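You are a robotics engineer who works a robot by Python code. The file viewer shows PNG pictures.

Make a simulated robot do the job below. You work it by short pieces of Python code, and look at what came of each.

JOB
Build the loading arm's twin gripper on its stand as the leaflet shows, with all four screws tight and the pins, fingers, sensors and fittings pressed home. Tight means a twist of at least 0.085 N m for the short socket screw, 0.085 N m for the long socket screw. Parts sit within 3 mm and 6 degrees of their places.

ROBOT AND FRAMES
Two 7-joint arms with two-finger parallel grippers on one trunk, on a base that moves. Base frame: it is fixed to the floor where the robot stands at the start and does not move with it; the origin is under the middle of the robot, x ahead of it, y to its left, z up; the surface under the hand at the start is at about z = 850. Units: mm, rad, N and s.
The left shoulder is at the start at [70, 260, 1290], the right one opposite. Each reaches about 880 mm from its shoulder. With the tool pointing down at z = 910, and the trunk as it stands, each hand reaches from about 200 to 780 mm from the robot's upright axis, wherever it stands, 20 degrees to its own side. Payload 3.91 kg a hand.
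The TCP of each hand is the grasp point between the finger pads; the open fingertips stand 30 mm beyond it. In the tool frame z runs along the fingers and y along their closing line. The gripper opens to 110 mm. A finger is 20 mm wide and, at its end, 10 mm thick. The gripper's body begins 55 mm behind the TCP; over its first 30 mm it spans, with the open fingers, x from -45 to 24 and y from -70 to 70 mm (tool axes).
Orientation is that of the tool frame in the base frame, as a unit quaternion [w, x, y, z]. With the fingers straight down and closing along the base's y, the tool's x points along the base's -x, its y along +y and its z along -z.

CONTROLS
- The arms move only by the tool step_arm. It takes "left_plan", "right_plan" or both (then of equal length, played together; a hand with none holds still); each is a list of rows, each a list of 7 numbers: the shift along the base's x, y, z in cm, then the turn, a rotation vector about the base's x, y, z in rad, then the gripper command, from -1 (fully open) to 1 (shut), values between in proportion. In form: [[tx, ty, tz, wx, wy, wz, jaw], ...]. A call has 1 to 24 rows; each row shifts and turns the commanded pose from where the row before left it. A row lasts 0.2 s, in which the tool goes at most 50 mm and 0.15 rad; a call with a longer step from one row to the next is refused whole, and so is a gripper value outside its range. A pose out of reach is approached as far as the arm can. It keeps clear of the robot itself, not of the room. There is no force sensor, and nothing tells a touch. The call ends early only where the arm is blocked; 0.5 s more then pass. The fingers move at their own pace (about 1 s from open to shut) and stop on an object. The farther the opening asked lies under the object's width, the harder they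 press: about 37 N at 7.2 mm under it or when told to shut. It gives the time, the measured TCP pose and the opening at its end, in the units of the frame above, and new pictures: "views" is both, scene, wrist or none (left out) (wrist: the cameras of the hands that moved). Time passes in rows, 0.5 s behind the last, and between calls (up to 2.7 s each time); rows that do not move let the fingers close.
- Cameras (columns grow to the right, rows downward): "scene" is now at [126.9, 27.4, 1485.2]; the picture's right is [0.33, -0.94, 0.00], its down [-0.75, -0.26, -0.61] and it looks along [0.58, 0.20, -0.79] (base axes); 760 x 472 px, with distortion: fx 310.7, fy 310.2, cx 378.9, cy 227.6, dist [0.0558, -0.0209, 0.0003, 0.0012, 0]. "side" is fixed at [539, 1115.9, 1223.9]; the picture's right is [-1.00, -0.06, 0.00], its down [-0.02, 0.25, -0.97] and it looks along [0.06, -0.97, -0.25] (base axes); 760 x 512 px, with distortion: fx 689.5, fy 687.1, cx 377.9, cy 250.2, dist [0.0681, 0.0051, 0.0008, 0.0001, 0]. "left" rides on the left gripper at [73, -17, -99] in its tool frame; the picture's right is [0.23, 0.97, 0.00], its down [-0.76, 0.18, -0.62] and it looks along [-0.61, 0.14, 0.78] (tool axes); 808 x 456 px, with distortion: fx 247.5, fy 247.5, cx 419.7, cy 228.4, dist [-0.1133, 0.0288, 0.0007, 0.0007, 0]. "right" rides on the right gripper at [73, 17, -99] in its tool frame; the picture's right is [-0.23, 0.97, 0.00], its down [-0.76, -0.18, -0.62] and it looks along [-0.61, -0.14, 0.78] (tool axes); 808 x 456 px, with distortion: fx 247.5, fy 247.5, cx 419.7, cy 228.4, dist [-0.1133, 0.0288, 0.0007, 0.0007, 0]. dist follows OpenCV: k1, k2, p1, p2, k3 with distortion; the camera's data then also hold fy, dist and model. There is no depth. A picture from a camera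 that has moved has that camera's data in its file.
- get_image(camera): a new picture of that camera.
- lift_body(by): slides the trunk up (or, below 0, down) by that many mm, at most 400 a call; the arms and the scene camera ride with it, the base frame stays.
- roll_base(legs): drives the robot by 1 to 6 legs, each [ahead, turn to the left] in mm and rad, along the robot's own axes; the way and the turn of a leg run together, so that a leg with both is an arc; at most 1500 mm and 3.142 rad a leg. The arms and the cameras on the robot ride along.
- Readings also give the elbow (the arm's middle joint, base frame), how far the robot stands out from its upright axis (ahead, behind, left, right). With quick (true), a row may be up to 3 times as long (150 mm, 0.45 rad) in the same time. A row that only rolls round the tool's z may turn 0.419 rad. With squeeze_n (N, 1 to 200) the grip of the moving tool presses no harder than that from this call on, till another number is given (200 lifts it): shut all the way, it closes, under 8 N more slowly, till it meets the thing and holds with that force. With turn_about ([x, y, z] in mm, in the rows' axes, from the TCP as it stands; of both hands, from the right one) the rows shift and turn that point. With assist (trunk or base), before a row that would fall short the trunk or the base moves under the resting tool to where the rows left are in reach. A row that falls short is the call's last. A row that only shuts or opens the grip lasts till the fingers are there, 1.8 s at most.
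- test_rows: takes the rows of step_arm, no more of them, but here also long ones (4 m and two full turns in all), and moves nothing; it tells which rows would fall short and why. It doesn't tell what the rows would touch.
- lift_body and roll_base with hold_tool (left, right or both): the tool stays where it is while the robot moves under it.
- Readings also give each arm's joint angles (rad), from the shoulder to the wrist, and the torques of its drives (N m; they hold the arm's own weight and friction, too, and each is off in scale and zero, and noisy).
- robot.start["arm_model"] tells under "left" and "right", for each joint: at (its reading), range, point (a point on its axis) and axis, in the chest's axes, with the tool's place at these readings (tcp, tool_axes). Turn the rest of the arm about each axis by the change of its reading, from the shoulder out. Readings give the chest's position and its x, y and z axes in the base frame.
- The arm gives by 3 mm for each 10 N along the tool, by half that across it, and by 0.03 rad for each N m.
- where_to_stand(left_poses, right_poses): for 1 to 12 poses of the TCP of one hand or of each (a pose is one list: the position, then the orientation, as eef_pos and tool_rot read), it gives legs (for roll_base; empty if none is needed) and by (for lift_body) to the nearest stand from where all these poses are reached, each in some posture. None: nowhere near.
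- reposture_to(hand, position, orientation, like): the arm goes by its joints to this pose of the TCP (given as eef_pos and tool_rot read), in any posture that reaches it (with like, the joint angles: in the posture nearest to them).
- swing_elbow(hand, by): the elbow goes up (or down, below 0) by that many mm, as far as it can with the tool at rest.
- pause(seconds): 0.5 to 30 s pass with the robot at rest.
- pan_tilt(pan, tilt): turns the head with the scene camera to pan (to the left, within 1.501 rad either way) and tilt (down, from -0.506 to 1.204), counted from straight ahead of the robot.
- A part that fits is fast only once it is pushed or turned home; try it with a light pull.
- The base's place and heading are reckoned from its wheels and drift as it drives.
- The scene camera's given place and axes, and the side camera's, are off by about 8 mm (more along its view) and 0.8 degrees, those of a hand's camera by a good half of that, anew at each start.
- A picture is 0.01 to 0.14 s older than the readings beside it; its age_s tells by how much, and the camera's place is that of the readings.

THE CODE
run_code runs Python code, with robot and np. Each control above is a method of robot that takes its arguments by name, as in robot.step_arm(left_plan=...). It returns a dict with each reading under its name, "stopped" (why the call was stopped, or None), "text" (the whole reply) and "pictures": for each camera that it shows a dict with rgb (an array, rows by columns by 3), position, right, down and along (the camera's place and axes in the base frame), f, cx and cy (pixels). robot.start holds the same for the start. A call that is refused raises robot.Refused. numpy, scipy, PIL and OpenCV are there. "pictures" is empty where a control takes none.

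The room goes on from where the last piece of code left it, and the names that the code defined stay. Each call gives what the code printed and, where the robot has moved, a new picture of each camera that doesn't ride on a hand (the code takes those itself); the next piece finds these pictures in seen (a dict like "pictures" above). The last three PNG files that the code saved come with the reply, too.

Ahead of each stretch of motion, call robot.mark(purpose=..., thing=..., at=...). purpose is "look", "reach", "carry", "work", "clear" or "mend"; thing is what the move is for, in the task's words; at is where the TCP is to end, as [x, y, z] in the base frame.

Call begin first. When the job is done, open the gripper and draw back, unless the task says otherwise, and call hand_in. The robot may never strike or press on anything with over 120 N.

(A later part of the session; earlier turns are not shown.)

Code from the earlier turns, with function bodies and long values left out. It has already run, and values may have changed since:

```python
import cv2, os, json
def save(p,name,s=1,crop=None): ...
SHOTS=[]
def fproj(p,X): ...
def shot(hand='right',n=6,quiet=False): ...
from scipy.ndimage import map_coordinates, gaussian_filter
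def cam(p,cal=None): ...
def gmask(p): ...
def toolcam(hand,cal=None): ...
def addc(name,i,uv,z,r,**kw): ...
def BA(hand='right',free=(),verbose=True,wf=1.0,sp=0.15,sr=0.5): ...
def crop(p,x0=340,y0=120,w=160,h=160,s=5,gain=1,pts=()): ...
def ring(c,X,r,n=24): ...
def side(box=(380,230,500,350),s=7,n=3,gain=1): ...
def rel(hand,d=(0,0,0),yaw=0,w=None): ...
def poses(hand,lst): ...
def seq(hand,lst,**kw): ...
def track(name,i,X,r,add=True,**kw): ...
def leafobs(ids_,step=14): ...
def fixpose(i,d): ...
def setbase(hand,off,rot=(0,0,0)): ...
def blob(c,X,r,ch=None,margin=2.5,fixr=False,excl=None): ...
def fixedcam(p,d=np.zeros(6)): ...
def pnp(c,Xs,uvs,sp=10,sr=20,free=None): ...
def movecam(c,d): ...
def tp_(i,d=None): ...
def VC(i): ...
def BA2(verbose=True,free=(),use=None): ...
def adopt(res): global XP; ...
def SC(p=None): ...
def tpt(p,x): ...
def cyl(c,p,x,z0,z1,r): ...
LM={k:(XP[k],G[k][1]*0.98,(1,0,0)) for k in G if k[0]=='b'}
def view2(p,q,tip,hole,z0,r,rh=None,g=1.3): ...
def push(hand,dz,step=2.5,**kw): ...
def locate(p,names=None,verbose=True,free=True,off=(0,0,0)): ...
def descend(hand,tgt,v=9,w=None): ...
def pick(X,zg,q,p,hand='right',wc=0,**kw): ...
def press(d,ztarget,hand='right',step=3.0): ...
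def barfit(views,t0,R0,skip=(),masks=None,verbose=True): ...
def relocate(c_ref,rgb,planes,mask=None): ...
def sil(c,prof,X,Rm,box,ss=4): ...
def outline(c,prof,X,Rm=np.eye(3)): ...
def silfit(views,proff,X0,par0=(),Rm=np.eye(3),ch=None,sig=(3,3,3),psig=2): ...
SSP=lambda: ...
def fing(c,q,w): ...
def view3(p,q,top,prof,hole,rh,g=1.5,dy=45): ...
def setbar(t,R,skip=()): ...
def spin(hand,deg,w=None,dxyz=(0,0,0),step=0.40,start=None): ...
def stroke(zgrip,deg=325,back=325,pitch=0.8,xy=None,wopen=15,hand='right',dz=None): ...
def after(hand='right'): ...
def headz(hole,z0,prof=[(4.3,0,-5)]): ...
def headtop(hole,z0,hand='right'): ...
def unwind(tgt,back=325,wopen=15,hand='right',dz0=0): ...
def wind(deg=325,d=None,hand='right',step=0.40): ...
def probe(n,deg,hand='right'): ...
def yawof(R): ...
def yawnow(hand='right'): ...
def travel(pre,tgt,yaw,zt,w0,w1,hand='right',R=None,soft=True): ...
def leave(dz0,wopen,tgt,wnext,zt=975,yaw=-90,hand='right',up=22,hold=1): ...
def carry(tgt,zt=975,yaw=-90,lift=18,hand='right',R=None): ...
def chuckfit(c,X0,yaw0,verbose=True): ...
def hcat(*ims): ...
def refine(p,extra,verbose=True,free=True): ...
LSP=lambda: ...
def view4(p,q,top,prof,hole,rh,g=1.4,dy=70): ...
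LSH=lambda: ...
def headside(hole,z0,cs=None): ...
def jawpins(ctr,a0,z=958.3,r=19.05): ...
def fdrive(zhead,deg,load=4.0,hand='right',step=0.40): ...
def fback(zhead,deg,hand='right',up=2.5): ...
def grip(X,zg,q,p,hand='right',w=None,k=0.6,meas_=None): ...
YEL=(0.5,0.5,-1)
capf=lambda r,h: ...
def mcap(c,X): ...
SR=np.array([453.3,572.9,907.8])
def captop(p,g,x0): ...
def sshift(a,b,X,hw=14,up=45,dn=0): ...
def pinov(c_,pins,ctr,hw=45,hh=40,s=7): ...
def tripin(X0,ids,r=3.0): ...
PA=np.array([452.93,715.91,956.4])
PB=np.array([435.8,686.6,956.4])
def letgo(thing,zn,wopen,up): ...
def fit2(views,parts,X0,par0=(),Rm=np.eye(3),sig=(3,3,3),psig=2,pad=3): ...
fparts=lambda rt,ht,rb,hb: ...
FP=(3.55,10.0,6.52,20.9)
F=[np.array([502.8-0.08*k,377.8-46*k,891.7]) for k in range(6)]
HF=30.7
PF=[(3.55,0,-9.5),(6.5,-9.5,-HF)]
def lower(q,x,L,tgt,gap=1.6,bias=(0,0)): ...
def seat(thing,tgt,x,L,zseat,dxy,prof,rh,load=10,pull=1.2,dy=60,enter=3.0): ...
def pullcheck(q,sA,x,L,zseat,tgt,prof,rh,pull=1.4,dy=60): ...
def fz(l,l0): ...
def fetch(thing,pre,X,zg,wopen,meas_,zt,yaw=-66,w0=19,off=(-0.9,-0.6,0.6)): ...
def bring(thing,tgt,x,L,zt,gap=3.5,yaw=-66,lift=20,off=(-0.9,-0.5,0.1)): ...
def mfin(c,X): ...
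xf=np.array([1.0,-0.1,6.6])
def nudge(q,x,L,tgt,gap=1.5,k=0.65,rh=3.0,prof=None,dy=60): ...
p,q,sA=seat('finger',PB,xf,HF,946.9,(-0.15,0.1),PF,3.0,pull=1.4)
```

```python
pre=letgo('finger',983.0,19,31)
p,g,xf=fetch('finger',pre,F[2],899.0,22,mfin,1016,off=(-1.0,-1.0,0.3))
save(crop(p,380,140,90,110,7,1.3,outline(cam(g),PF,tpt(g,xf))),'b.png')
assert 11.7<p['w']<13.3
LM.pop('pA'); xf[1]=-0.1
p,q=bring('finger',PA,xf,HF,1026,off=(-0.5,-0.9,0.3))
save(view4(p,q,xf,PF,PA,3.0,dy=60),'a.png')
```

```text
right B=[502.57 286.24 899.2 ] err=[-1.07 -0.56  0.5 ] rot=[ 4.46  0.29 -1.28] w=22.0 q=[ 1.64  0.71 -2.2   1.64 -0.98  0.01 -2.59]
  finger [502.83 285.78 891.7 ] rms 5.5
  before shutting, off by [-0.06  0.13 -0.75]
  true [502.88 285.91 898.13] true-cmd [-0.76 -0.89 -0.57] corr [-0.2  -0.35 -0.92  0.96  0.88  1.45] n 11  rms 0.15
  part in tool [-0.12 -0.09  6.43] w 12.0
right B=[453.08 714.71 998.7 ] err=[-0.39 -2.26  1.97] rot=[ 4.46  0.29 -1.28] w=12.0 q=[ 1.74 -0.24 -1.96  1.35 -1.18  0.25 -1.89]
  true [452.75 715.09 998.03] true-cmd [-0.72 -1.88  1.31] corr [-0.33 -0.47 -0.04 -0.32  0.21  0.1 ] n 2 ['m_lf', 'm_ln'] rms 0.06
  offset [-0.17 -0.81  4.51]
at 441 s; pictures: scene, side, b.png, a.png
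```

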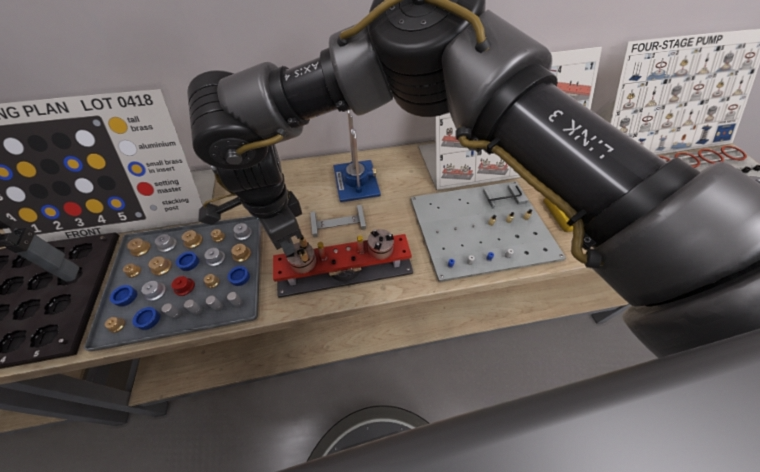

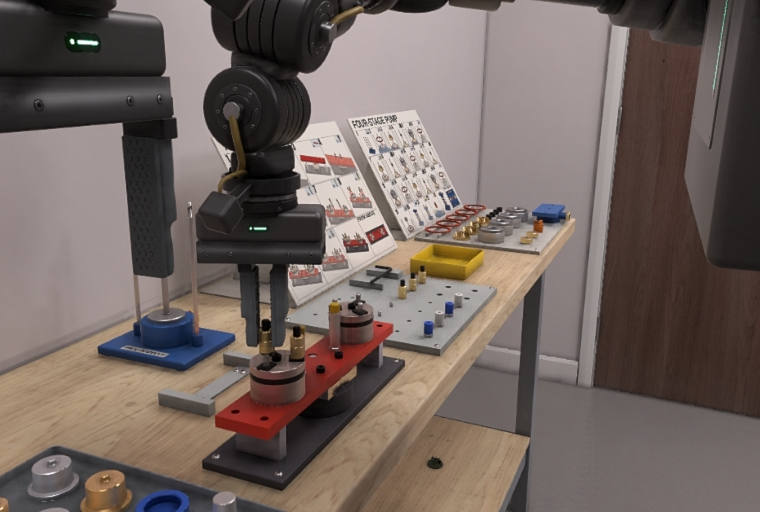

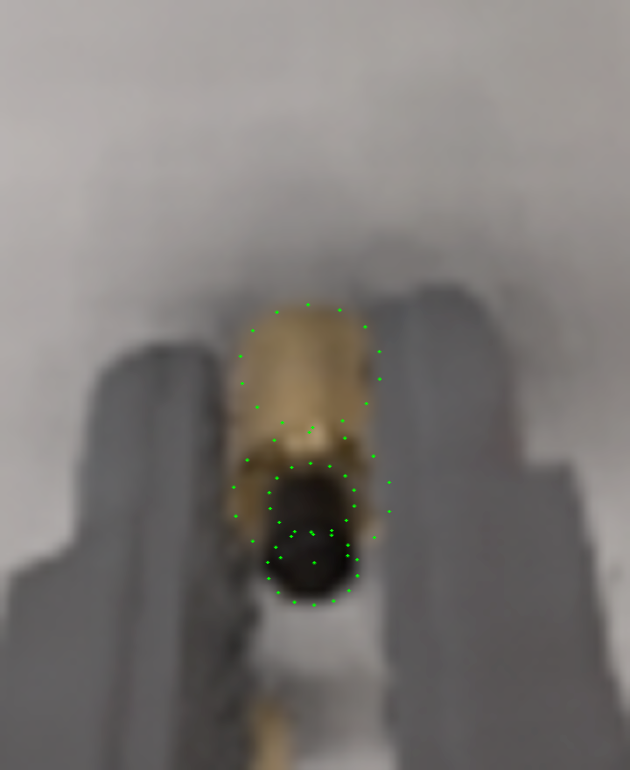

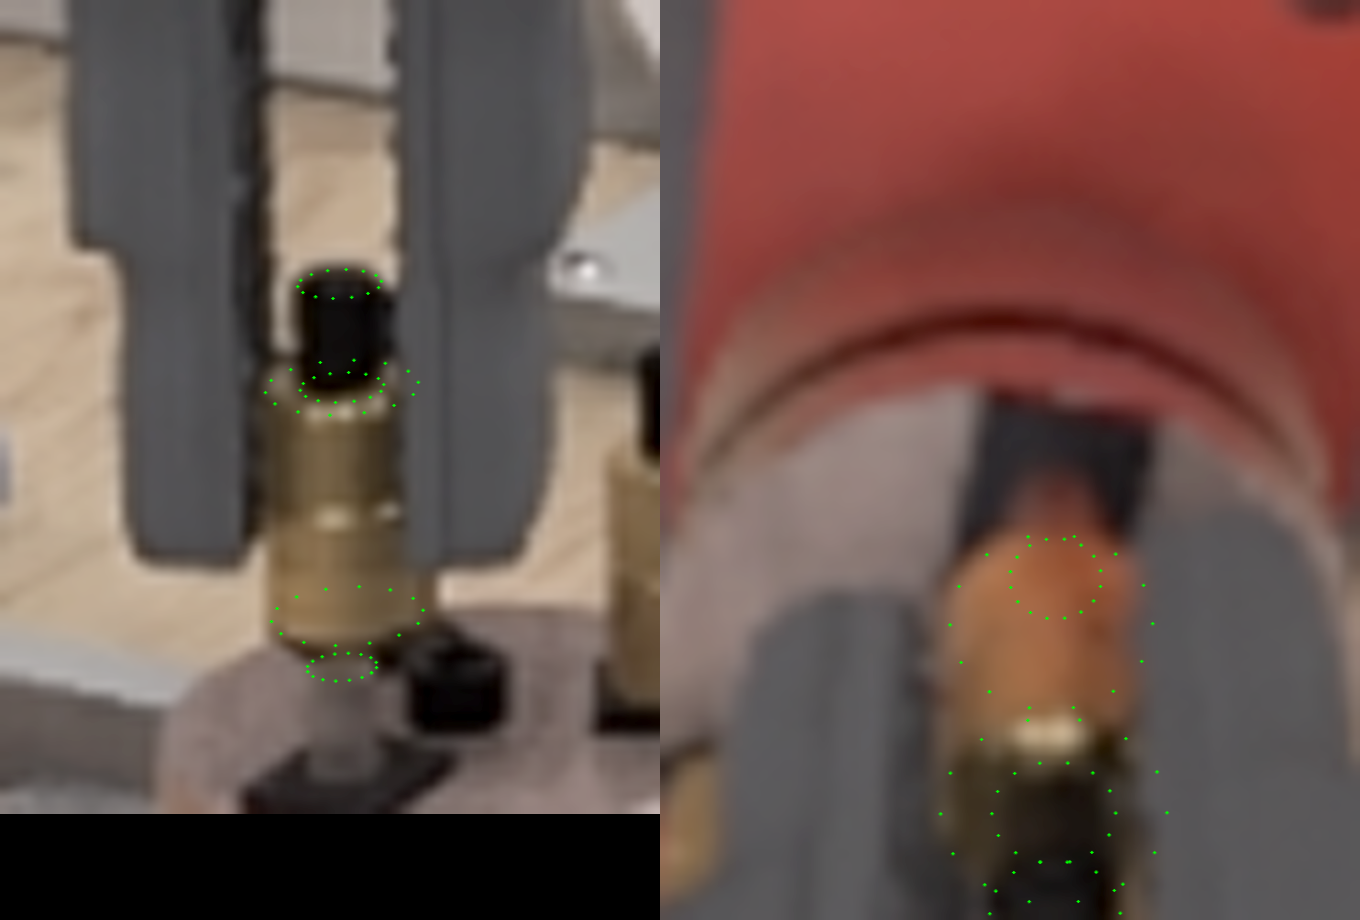

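```python
p,q=nudge(q,xf,HF,PA,k=0.8)
import shutil; shutil.copy('a.png','c.png')
d=(PA-tpt(q,xf+[0,0,HF]))[:2]
if np.linalg.norm(d)<0.6: p,q,sA=seat('finger',PA,xf,HF,946.9,0.7*d,PF,3.0,pull=1.4)
```

```text
true [453.3  716.12 994.53] true-cmd [-0.3  -1.49  0.81] corr [ 0.18 -0.    0.33 -0.19  0.02  0.06] n 2 ['m_lf', 'm_ln'] rms 0.06
  offset [0.34 0.1  1.01]
entered: read z - cmd -0.0
true [453.03 716.06 984.09] cmd [453.37 717.54 973.63] rotlag [ 5.31 -3.98 -4.84] tq [12.46, 1.03, 3.63, -0.04, 0.55, -0.38, -0.28] w 12.1 q7 -1.902
  gap 0.06 lateral [0.2  0.19]
true [452.99 716.11 984.36] cmd [453.37 717.54 985.49] rotlag [ 4.88 -0.58 -1.2 ] tq [24.66, 3.81, 8.44, -1.45, -0.31, -0.03, -0.27] w 11.8 q7 -1.897
  gap 0.34 hand moved [-0.31 -0.  ]
at 445 s; pictures: scene, side, c.png, a.png, b.png
```

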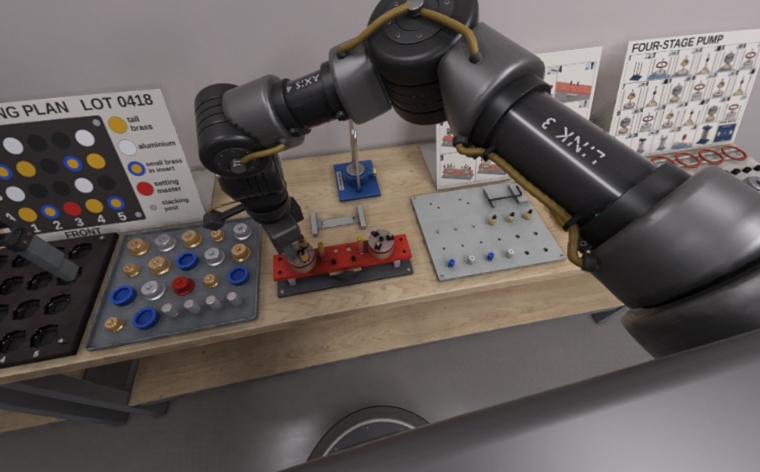

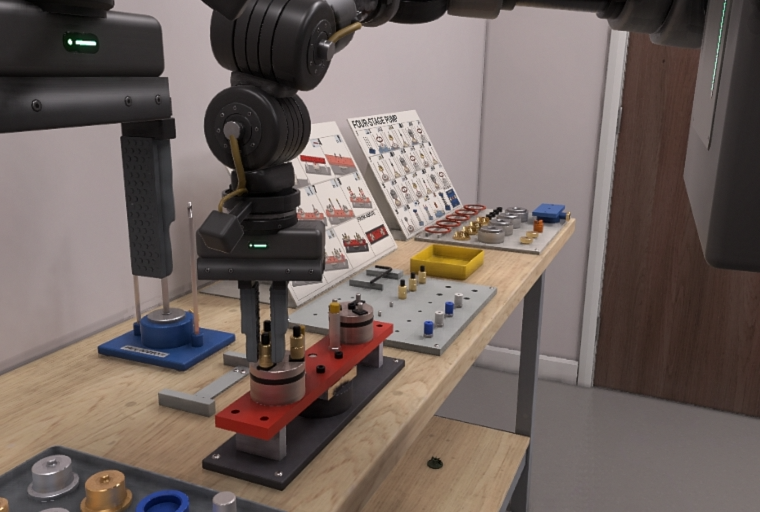

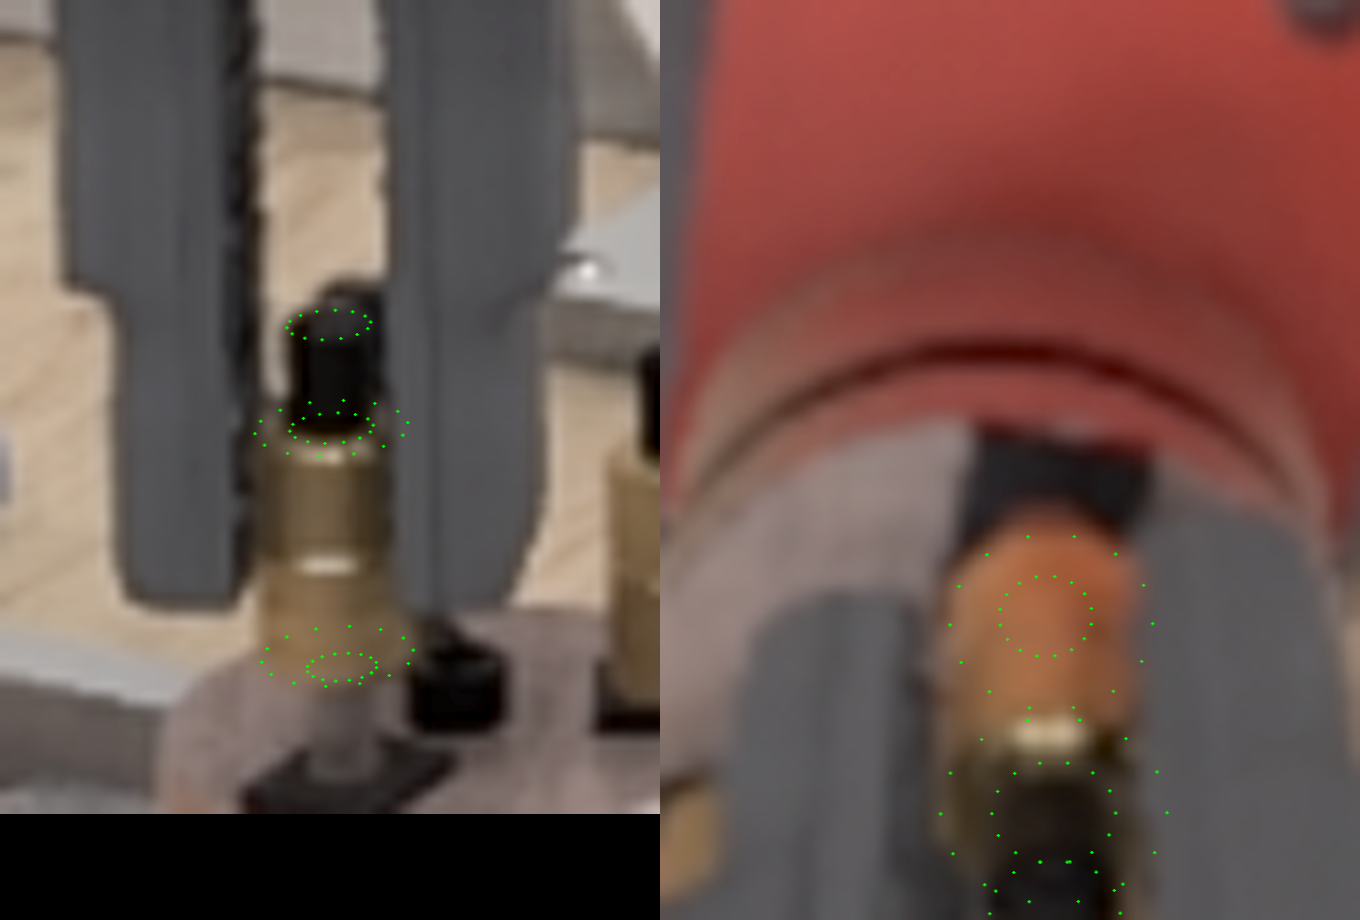

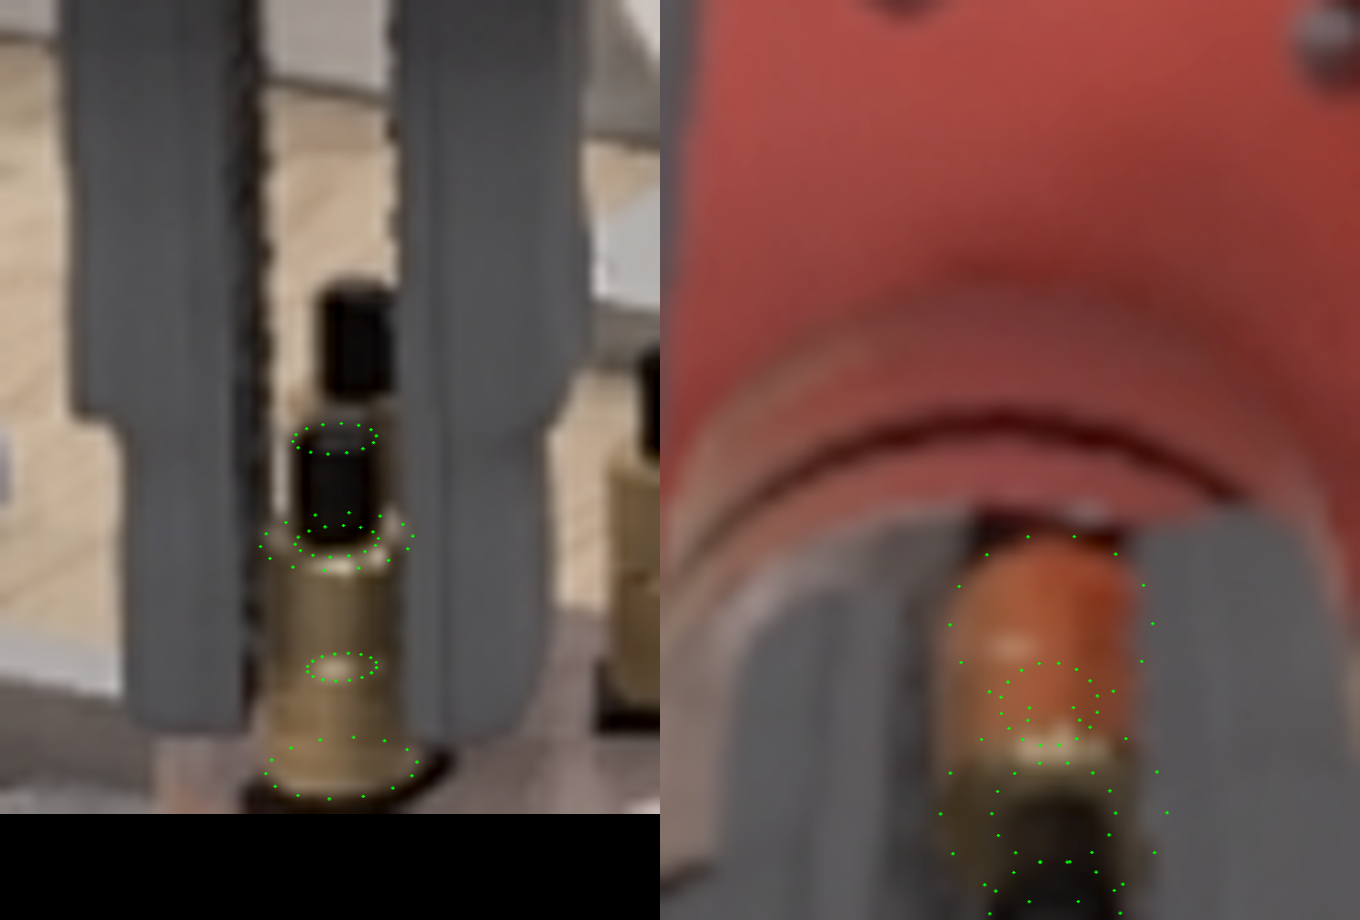

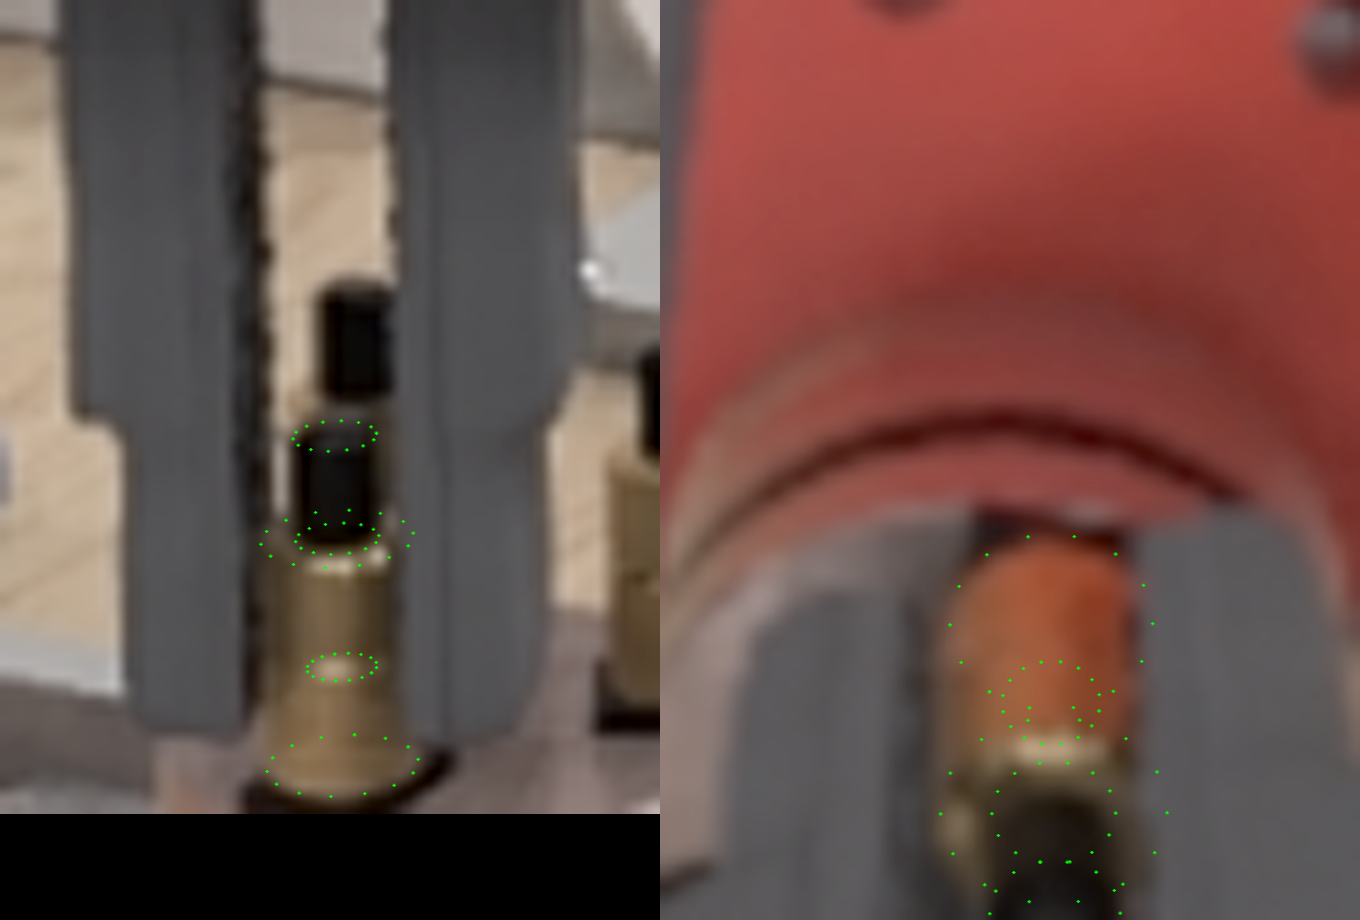

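```python
pre=letgo('finger',983.6,19,31)
p,g,xf=fetch('finger',pre,F[3],899.0,22,mfin,1016,off=(-0.9,-0.9,-0.1))
save(crop(p,380,140,90,110,7,1.3,outline(cam(g),PF,tpt(g,xf))),'b.png')
assert 11.7<p['w']<13.3
xf[1]=-0.1
PE=np.array([470.1,538.9,956.4]); PFn=np.array([436.1,538.9,956.4]); PD=np.array([453.1,509.5,956.4])
p,q=bring('finger',PE,xf,HF,1016,gap=15,off=(-0.9,-0.2,0.3))
c=cam(q)
for X in (PE,PFn,PD): print(X,blob(c,X,3.0,margin=1.8))
save(view4(p,q,xf,PF,PE,3.0,dy=70),'a.png'); save(crop(p,350,110,130,120,7,1.3,[ring(c,X,3.0,14) for X in (PE,PFn,PD)]),'c.png')
```

```text
right B=[502.5  239.23 900.4 ] err=[-0.96 -1.47  1.3 ] rot=[ 3.69 -1.56 -2.65] w=22.1 q=[ 1.66  0.8  -2.24  1.61 -0.96  0.04 -2.7 ]
  finger [502.7  239.91 891.7 ] rms 5.4
  before shutting, off by [-0.88  0.03  0.22]
  true [502.68 240.19 899.12] true-cmd [-1.48 -0.49  0.13] corr [-0.31  0.86  0.92  1.43  1.35  2.87] n 9  rms 0.14
  part in tool [-0.28 -0.11  7.42] w 12.3
right B=[ 471.29  539.52 1011.2 ] err=[0.31 0.13 1.98] rot=[ 3.68 -1.56 -1.28] w=12.3 q=[ 1.8   0.21 -2.    1.78 -1.16  0.14 -1.95]
  true [ 471.04  539.11 1009.77] true-cmd [ 0.06 -0.28  0.55] corr [ 0.06 -0.4   0.09 -0.05 -0.03 -0.3 ] n 2 ['m_pl', 'm_pr'] rms 0.09
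  offset [ 1.05  0.1  15.25]
[470.1 538.9 956.4] (array([470.27, 540.21, 956.4 ]), np.float64(3.2224606188606923), np.float64(0.15072986745333047))
[436.1 538.9 956.4] (array([436.81, 539.63, 956.4 ]), np.float64(2.9791300169969297), np.float64(0.16366493467355517))
[453.1 509.5 956.4] (array([457.3, 511.7, 956.4]), np.float64(6.730897186304928), np.float64(0.18100844398911314))
at 455 s; pictures: scene, side, b.png, a.png, c.png
```

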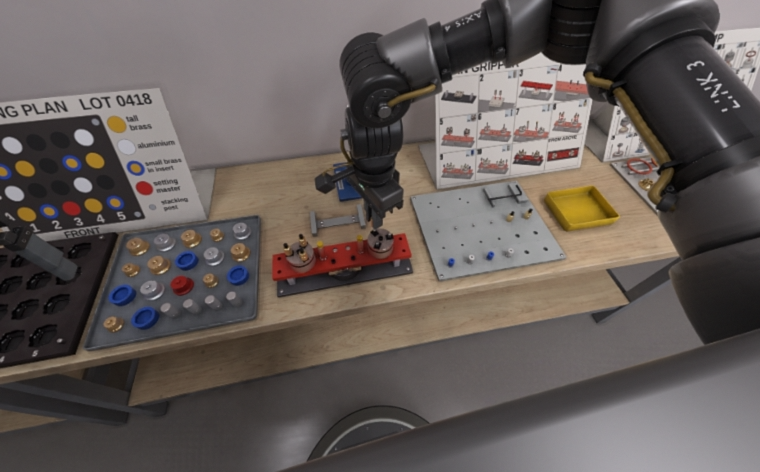

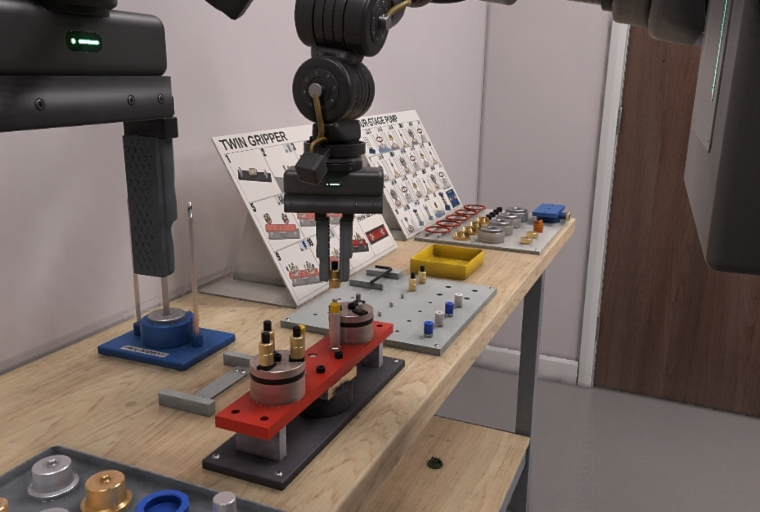

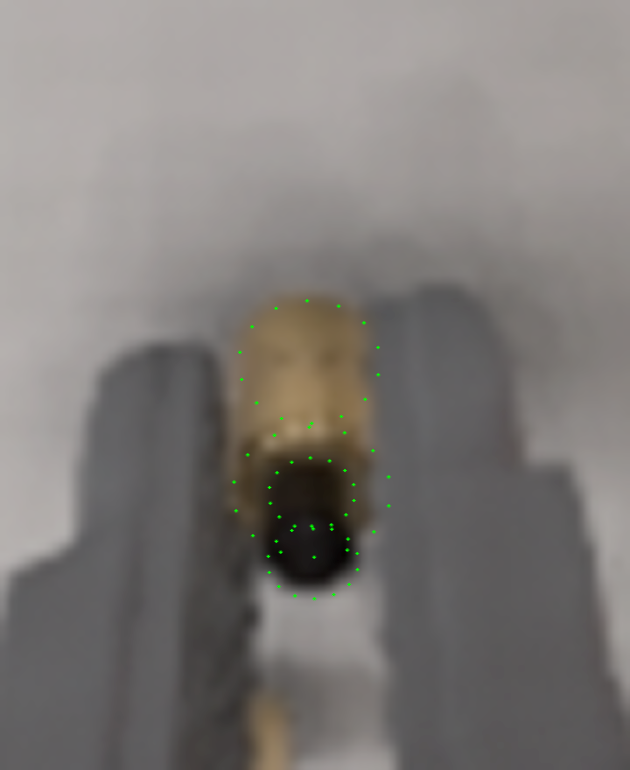

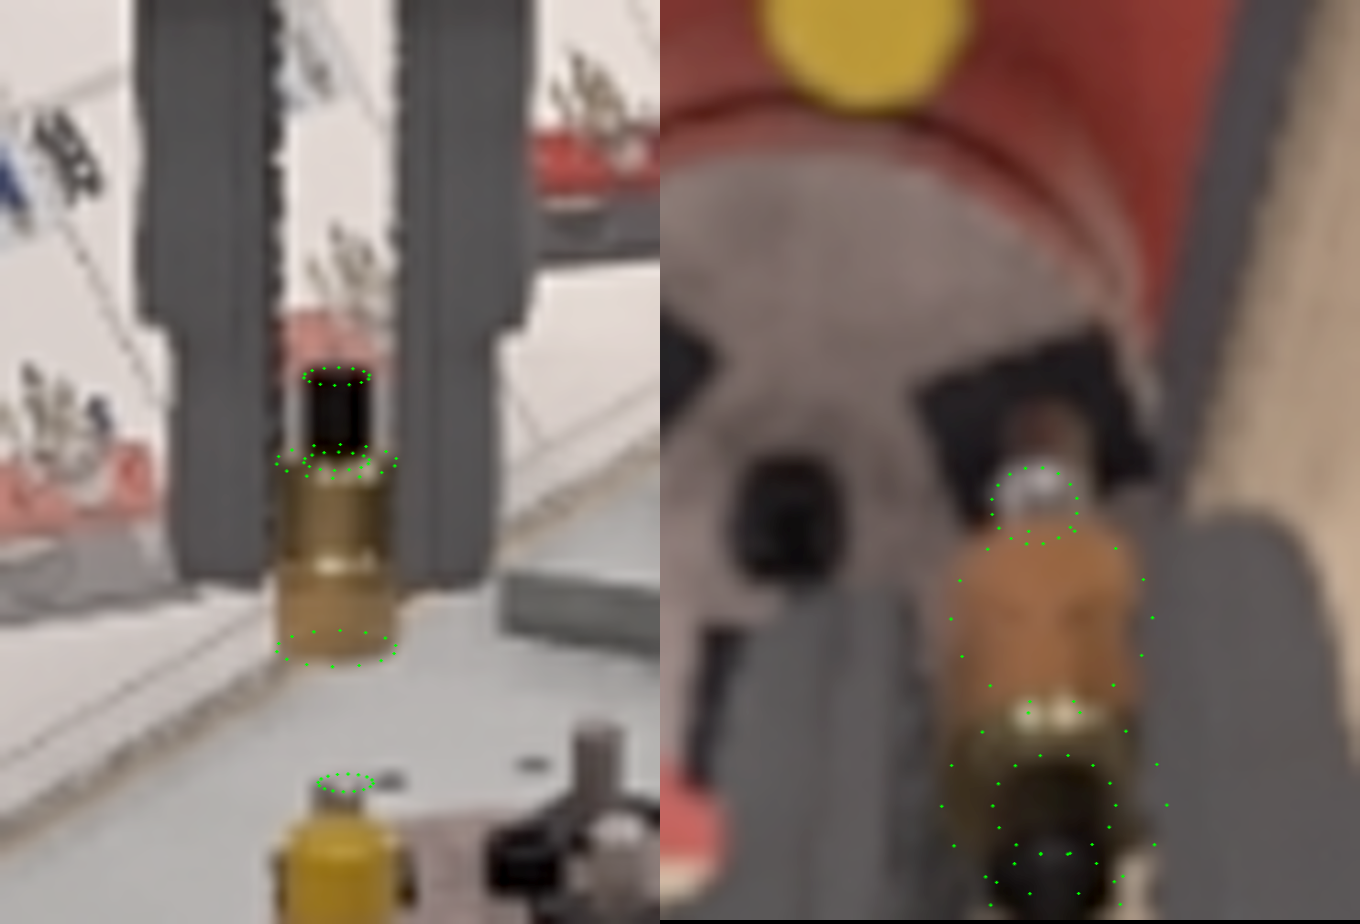

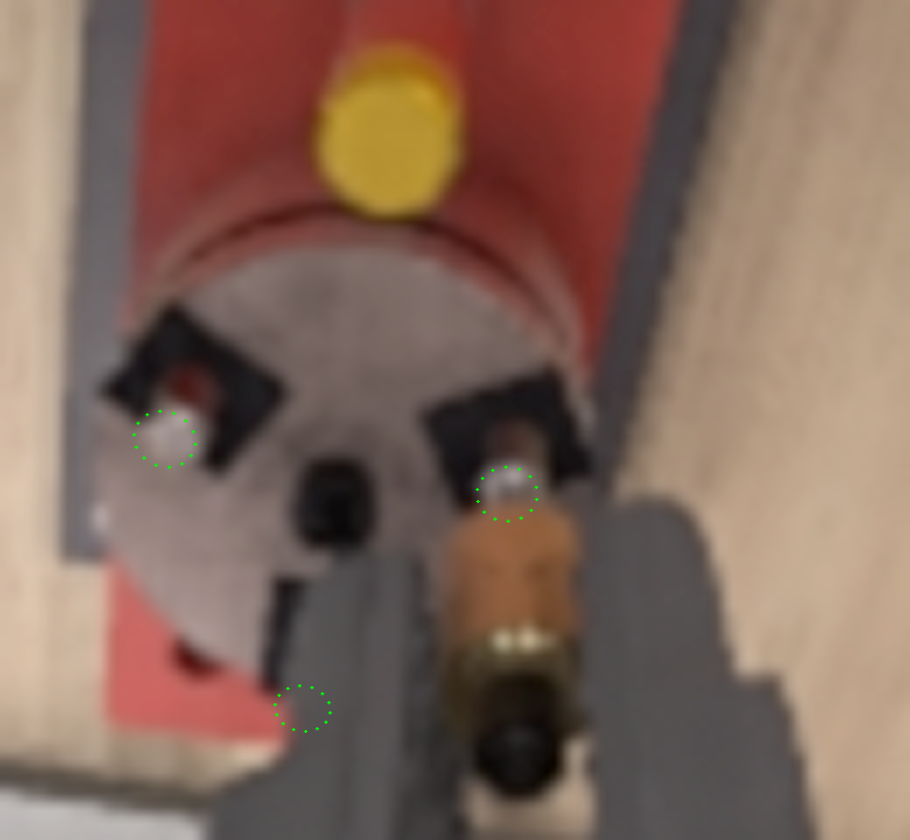

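```python
def hullsil(c,Ps,box,ss=4,blur=0.7):
    im=np.zeros(((box[3]-box[1])*ss,(box[2]-box[0])*ss),np.uint8)
    for P_ in Ps:
        uv=((fproj(c,P_)-box[:2]+.5)*ss-.5)*64; cv2.fillConvexPoly(im,cv2.convexHull(uv.astype(np.int32)),255,cv2.LINE_AA,6)
    return gaussian_filter(cv2.resize(im,None,fx=1/ss,fy=1/ss,interpolation=cv2.INTER_AREA)/255.,blur)
def jawfit(i,ctr,a0,js,par=(10.0,6.0),freepar=False,skip=()):
    c=VC(i); m=gmask(SHOTS[i]); uv=ring(c,(*ctr,945),30); box=np.r_[np.floor(uv.min(0)),np.ceil(uv.max(0))].astype(int); box[:2]=np.maximum(box[:2],0)
    I=c['rgb'][box[1]:box[3],box[0]:box[2],0].astype(float)
    def jaws(x,j):
        a=np.deg2rad(a0+120*j+x[2]); er=np.array([np.cos(a),np.sin(a),0]); et=np.array([-er[1],er[0],0]); C=np.array([ctr[0]+x[0],ctr[1]+x[1],0])
        return np.array([C+r*er+t*et+[0,0,z] for r in (par[0]+x[3],27) for t in (-par[1]-x[4],par[1]+x[4]) for z in (943.8,946.9)])
    th=np.linspace(0,2*np.pi,24,endpoint=False); cyl=lambda X,r,z0,z1:np.vstack([np.c_[X[0]+r*np.cos(th),X[1]+r*np.sin(th),np.full(24,z)] for z in (z0,z1)])
    ok=(hullsil(c,[cyl(ctr,24.5,944,944)],box)>0.9)&(hullsil(c,[cyl(x,3.6,946.9,957) for x in jawpins(ctr,a0,r=19.6)]+[cyl(ctr,5.2,943.8,949.5)]+list(skip),box)<0.05)&(m[box[1]:box[3],box[0]:box[2]]>0)
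    yy,xx=np.mgrid[:I.shape[0],:I.shape[1]]; keeps=[]
    for j in js:
        s0=(hullsil(c,[jaws(np.zeros(5),j)],box)>0.5).astype(np.uint8); keeps.append(ok&(cv2.dilate(s0,np.ones((7,7)))>0))
    def f(x):
        out=[]
        for j,k in zip(js,keeps):
            if k.sum()<20: continue
            s=hullsil(c,[jaws(x,j)],box)[k]; A=np.c_[s,1-s,(1-s)*xx[k],(1-s)*yy[k]]; out.append((A@np.linalg.lstsq(A,I[k],rcond=None)[0]-I[k])/4)
        return np.concatenate(out+[x[:3]/2,x[3:]/(2 if freepar else 0.003)])
    x=np.zeros(5)
    for it in range(10):
        r0=f(x); st=np.array([.15,.15,.5,.15,.15]); J=np.array([(f(x+h*e)-f(x-h*e))/(2*h) for e,h in zip(np.eye(5),st)]).T; w=1/(1+(r0/2)**2)**0.5
        dx=-np.linalg.lstsq(J*w[:,None],r0*w,rcond=None)[0]; x+=np.clip(dx,-1,1)
        if np.abs(dx).max()<0.01: break
    print(i,'centre',np.array(ctr)+x[:2],'turn %.1f'%x[2],'par',np.array(par)+x[3:],'rms %.1f'%(4*np.sqrt(np.mean(r0**2))),[int(k.sum()) for k in keeps]); return x
for i in (107,108,112): x=jawfit(i,(452.92,696.42),90,(0,1,2),freepar=True)
JP=(10+x[3],6+x[4])
th=np.linspace(0,2*np.pi,24,endpoint=False)
held=np.vstack([tpt(q,np.c_[8*np.cos(th),8*np.sin(th),np.full(24,z)]) for z in (10,39)])
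x=jawfit(p['id'],(453.5,529.5),270,(1,2),par=JP,skip=[held])
def tipfit(i,z):
    c=VC(i); g=tp_(i); X=tpt(g,(0.3,0,z)); Rm=g['Rb']@np.diag([1,-1,-1.])
    Xn,_,e=silfit([c],lambda:[(3.55,0,-6)],X,(),Rm=Rm,sig=(3,3,0.003)); return (Xn-g['Tb'])@g['Rb']
gs=[s['id'] for s in SHOTS if s['id']>121 and s['Tb'][1]<400 and s['w']<13]
for i,z in zip(gs,(7.46,6.6,6.43,7.3)): print(i,tipfit(i,z))
```

```text
107 centre [453.09 696.35] turn -0.2 par [11.44  6.09] rms 6.3 [539, 487, 498]
108 centre [453.04 696.37] turn -0.2 par [11.4  6.1] rms 6.5 [665, 576, 604]
112 centre [452.91 696.43] turn -0.3 par [11.33  6.08] rms 6.6 [673, 585, 605]
144 centre [453.77 529.67] turn -0.3 par [11.33  6.08] rms 5.9 [223, 308]
124 [0.73 0.02 7.46]
131 [ 1.14 -0.17  6.6 ]
137 [0.33 0.03 6.43]
143 [0.86 0.03 7.3 ]
at 455 s; pictures: none, as the robot has not moved
```

```python
PD,PE,PFn=jawpins((453.72,529.68),270-0.3,956.4,19.6); print(PD,PE,PFn)
xf=np.array([0.5,-0.1,7.3]); print(tpt(q,xf+[0,0,HF])-PE)
LM['cap_r']=(blob(c,SR+[0,0,55.6],5.6,ch=YEL)[0],5.6,YEL); print(LM.pop('cap_r'))
LM['pF']=(PFn,3.0,None)
p,q=lower(q,xf,HF,PE,gap=1.6,bias=(0.15,0))
save(view4(p,q,xf,PF,PE,3.0,dy=60),'c.png')
d=(PE-tpt(q,xf+[0,0,HF]))[:2]
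if np.linalg.norm(d)<0.6: p,q,sA=seat('finger',PE,xf,HF,946.9,0.7*d,PF,3.0,pull=1.4)
```

```text
[453.62 510.08 956.4 ] [470.75 539.39 956.4 ] [436.8  539.57 956.4 ]
[ 0.09  0.32 15.37]
(array([453.44, 573.08, 963.4 ]), 5.6, (0.5, 0.5, -1))
  true [470.07 539.12 995.64] true-cmd [-0.97  0.05  0.19] corr [ 0.21  0.03 -0.11 -0.19  0.13  0.58] n 3 ['blue1', 'm_pl', 'm_pr'] rms 0.13
  offset [-0.9   0.28  1.24]
at 456 s; pictures: scene, side, c.png
```

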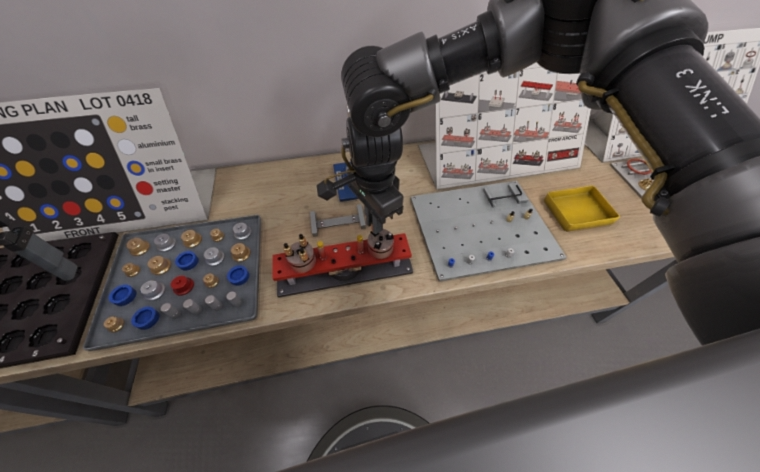

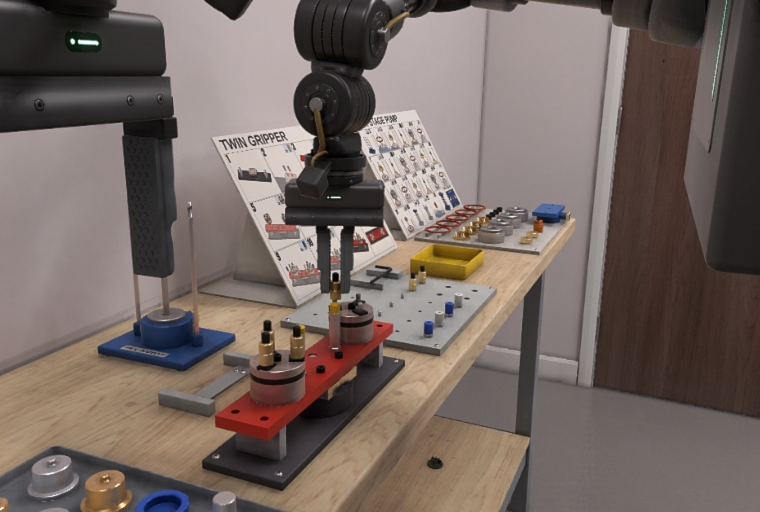

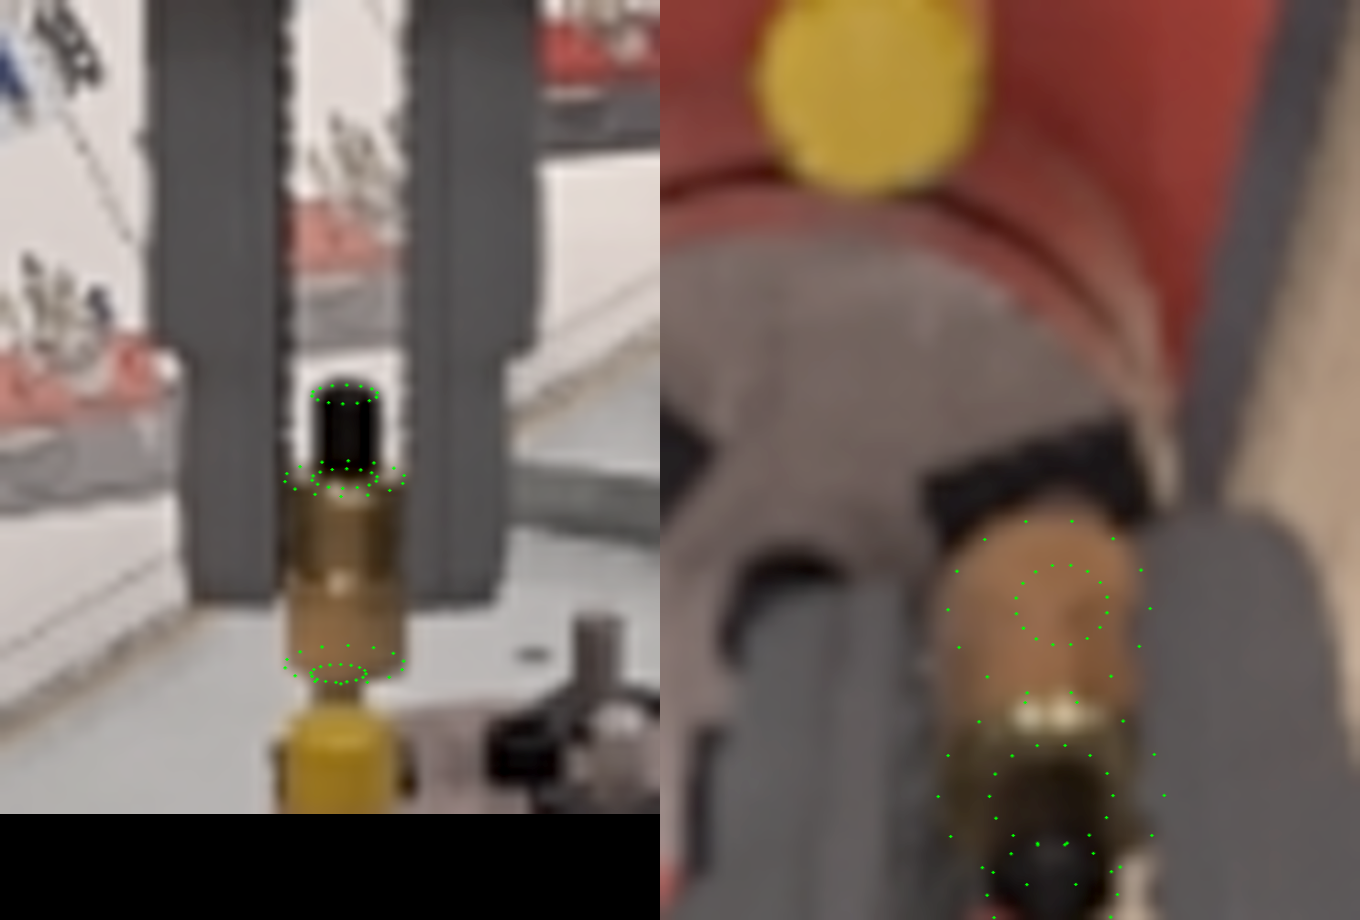

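```python
p,q=nudge(q,xf,HF,PE,gap=1.0,k=0.85); shutil.copy('a.png','c.png')
d=(PE-tpt(q,xf+[0,0,HF]))[:2]
if np.linalg.norm(d)<0.6: p,q,sA=seat('finger',PE,xf,HF,946.9,0.7*d,PF,3.0,pull=1.4)
```

```text
true [471.57 538.97 995.21] true-cmd [-0.23  0.14  0.  ] corr [-0.45 -0.45  0.72 -0.48 -1.06 -0.42] n 4 ['blue1', 'm_pl', 'm_pr', 'pF'] rms 0.19
  offset [0.69 0.11 0.81]
at 457 s; pictures: scene, side, a.png, c.png
```

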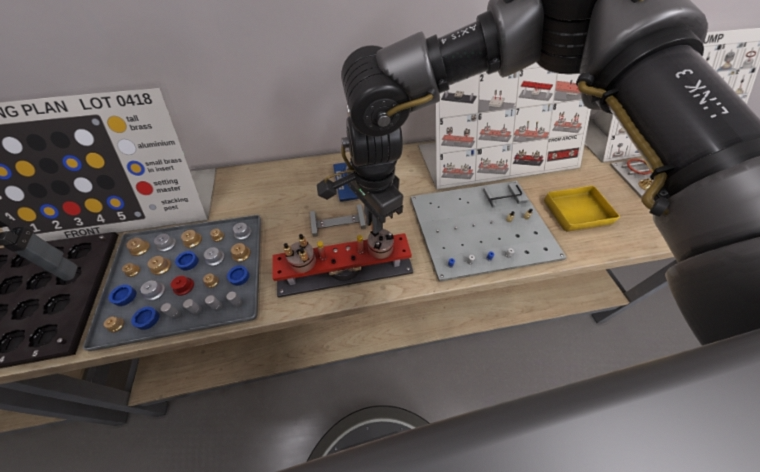

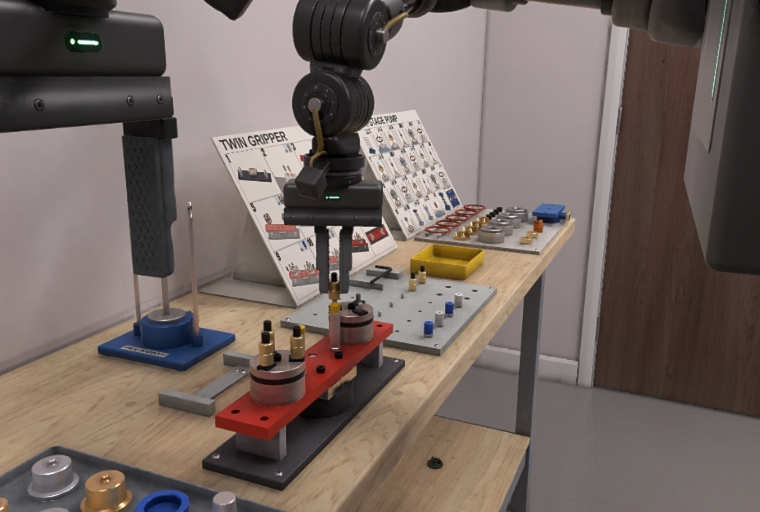

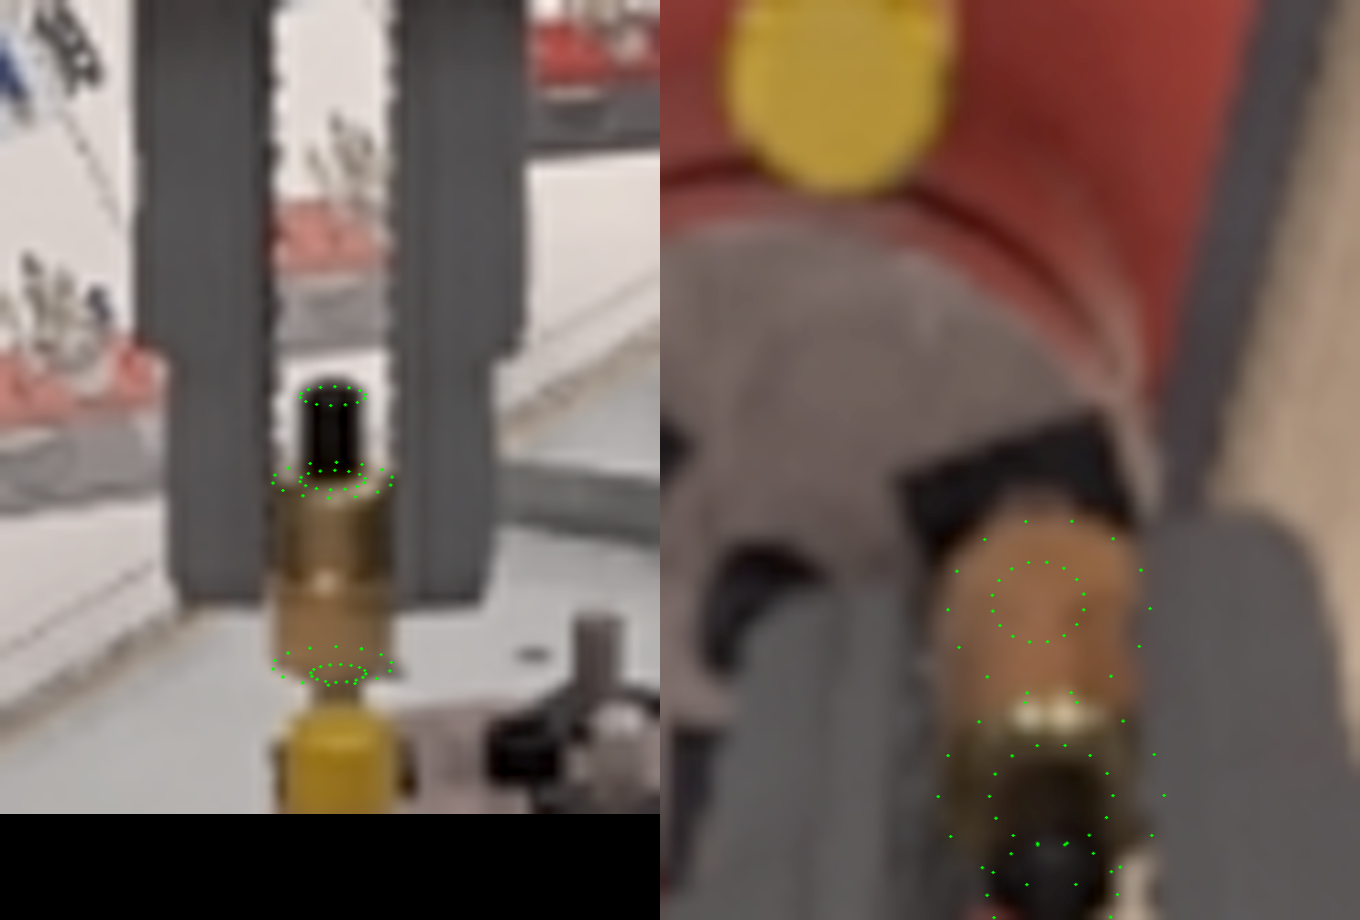

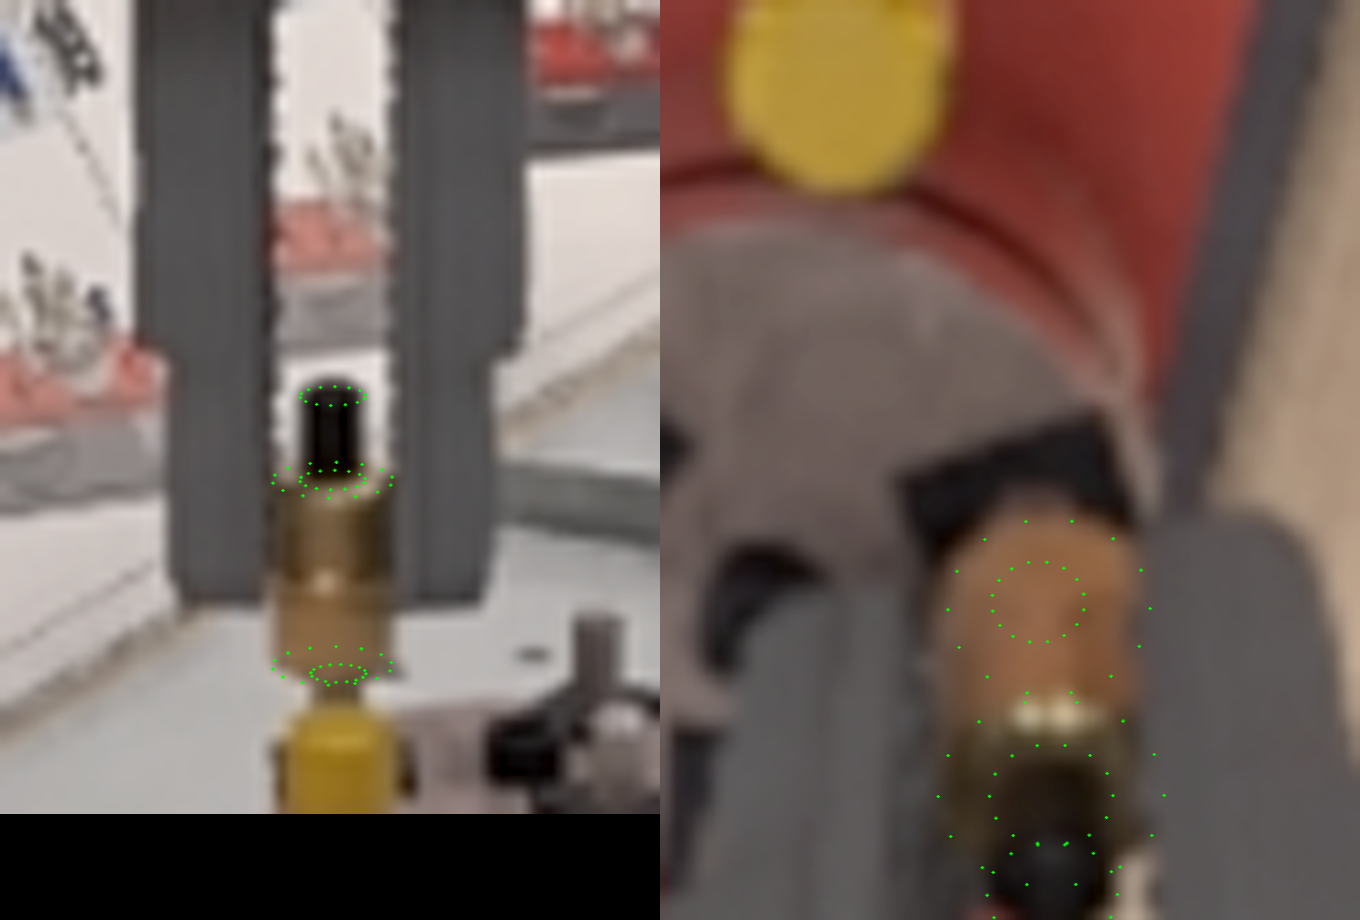

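```python
p,q,sA=seat('finger',PE,xf,HF,946.9,(-0.3,-0.05),PF,3.0,pull=1.5)
```

```text
entered: read z - cmd -0.4
true [470.95 539.01 984.41] cmd [471.5  538.78 974.5 ] rotlag [ 2.73 -7.   -4.21] tq [12.83, 0.17, 3.76, 0.82, 0.61, -0.14, -0.25] w 12.2 q7 -1.972
  gap -0.49 lateral [0.19 0.15]
true [471.   538.92 983.89] cmd [471.5  538.78 985.91] rotlag [ 3.92 -3.2  -2.64] tq [25.59, 2.17, 9.53, -1.06, -0.11, -0.15, -0.26] w 12.1 q7 -1.967
  gap -1.01 hand moved [-0.61 -0.29]
at 460 s; pictures: scene, side, a.png, b.png
```

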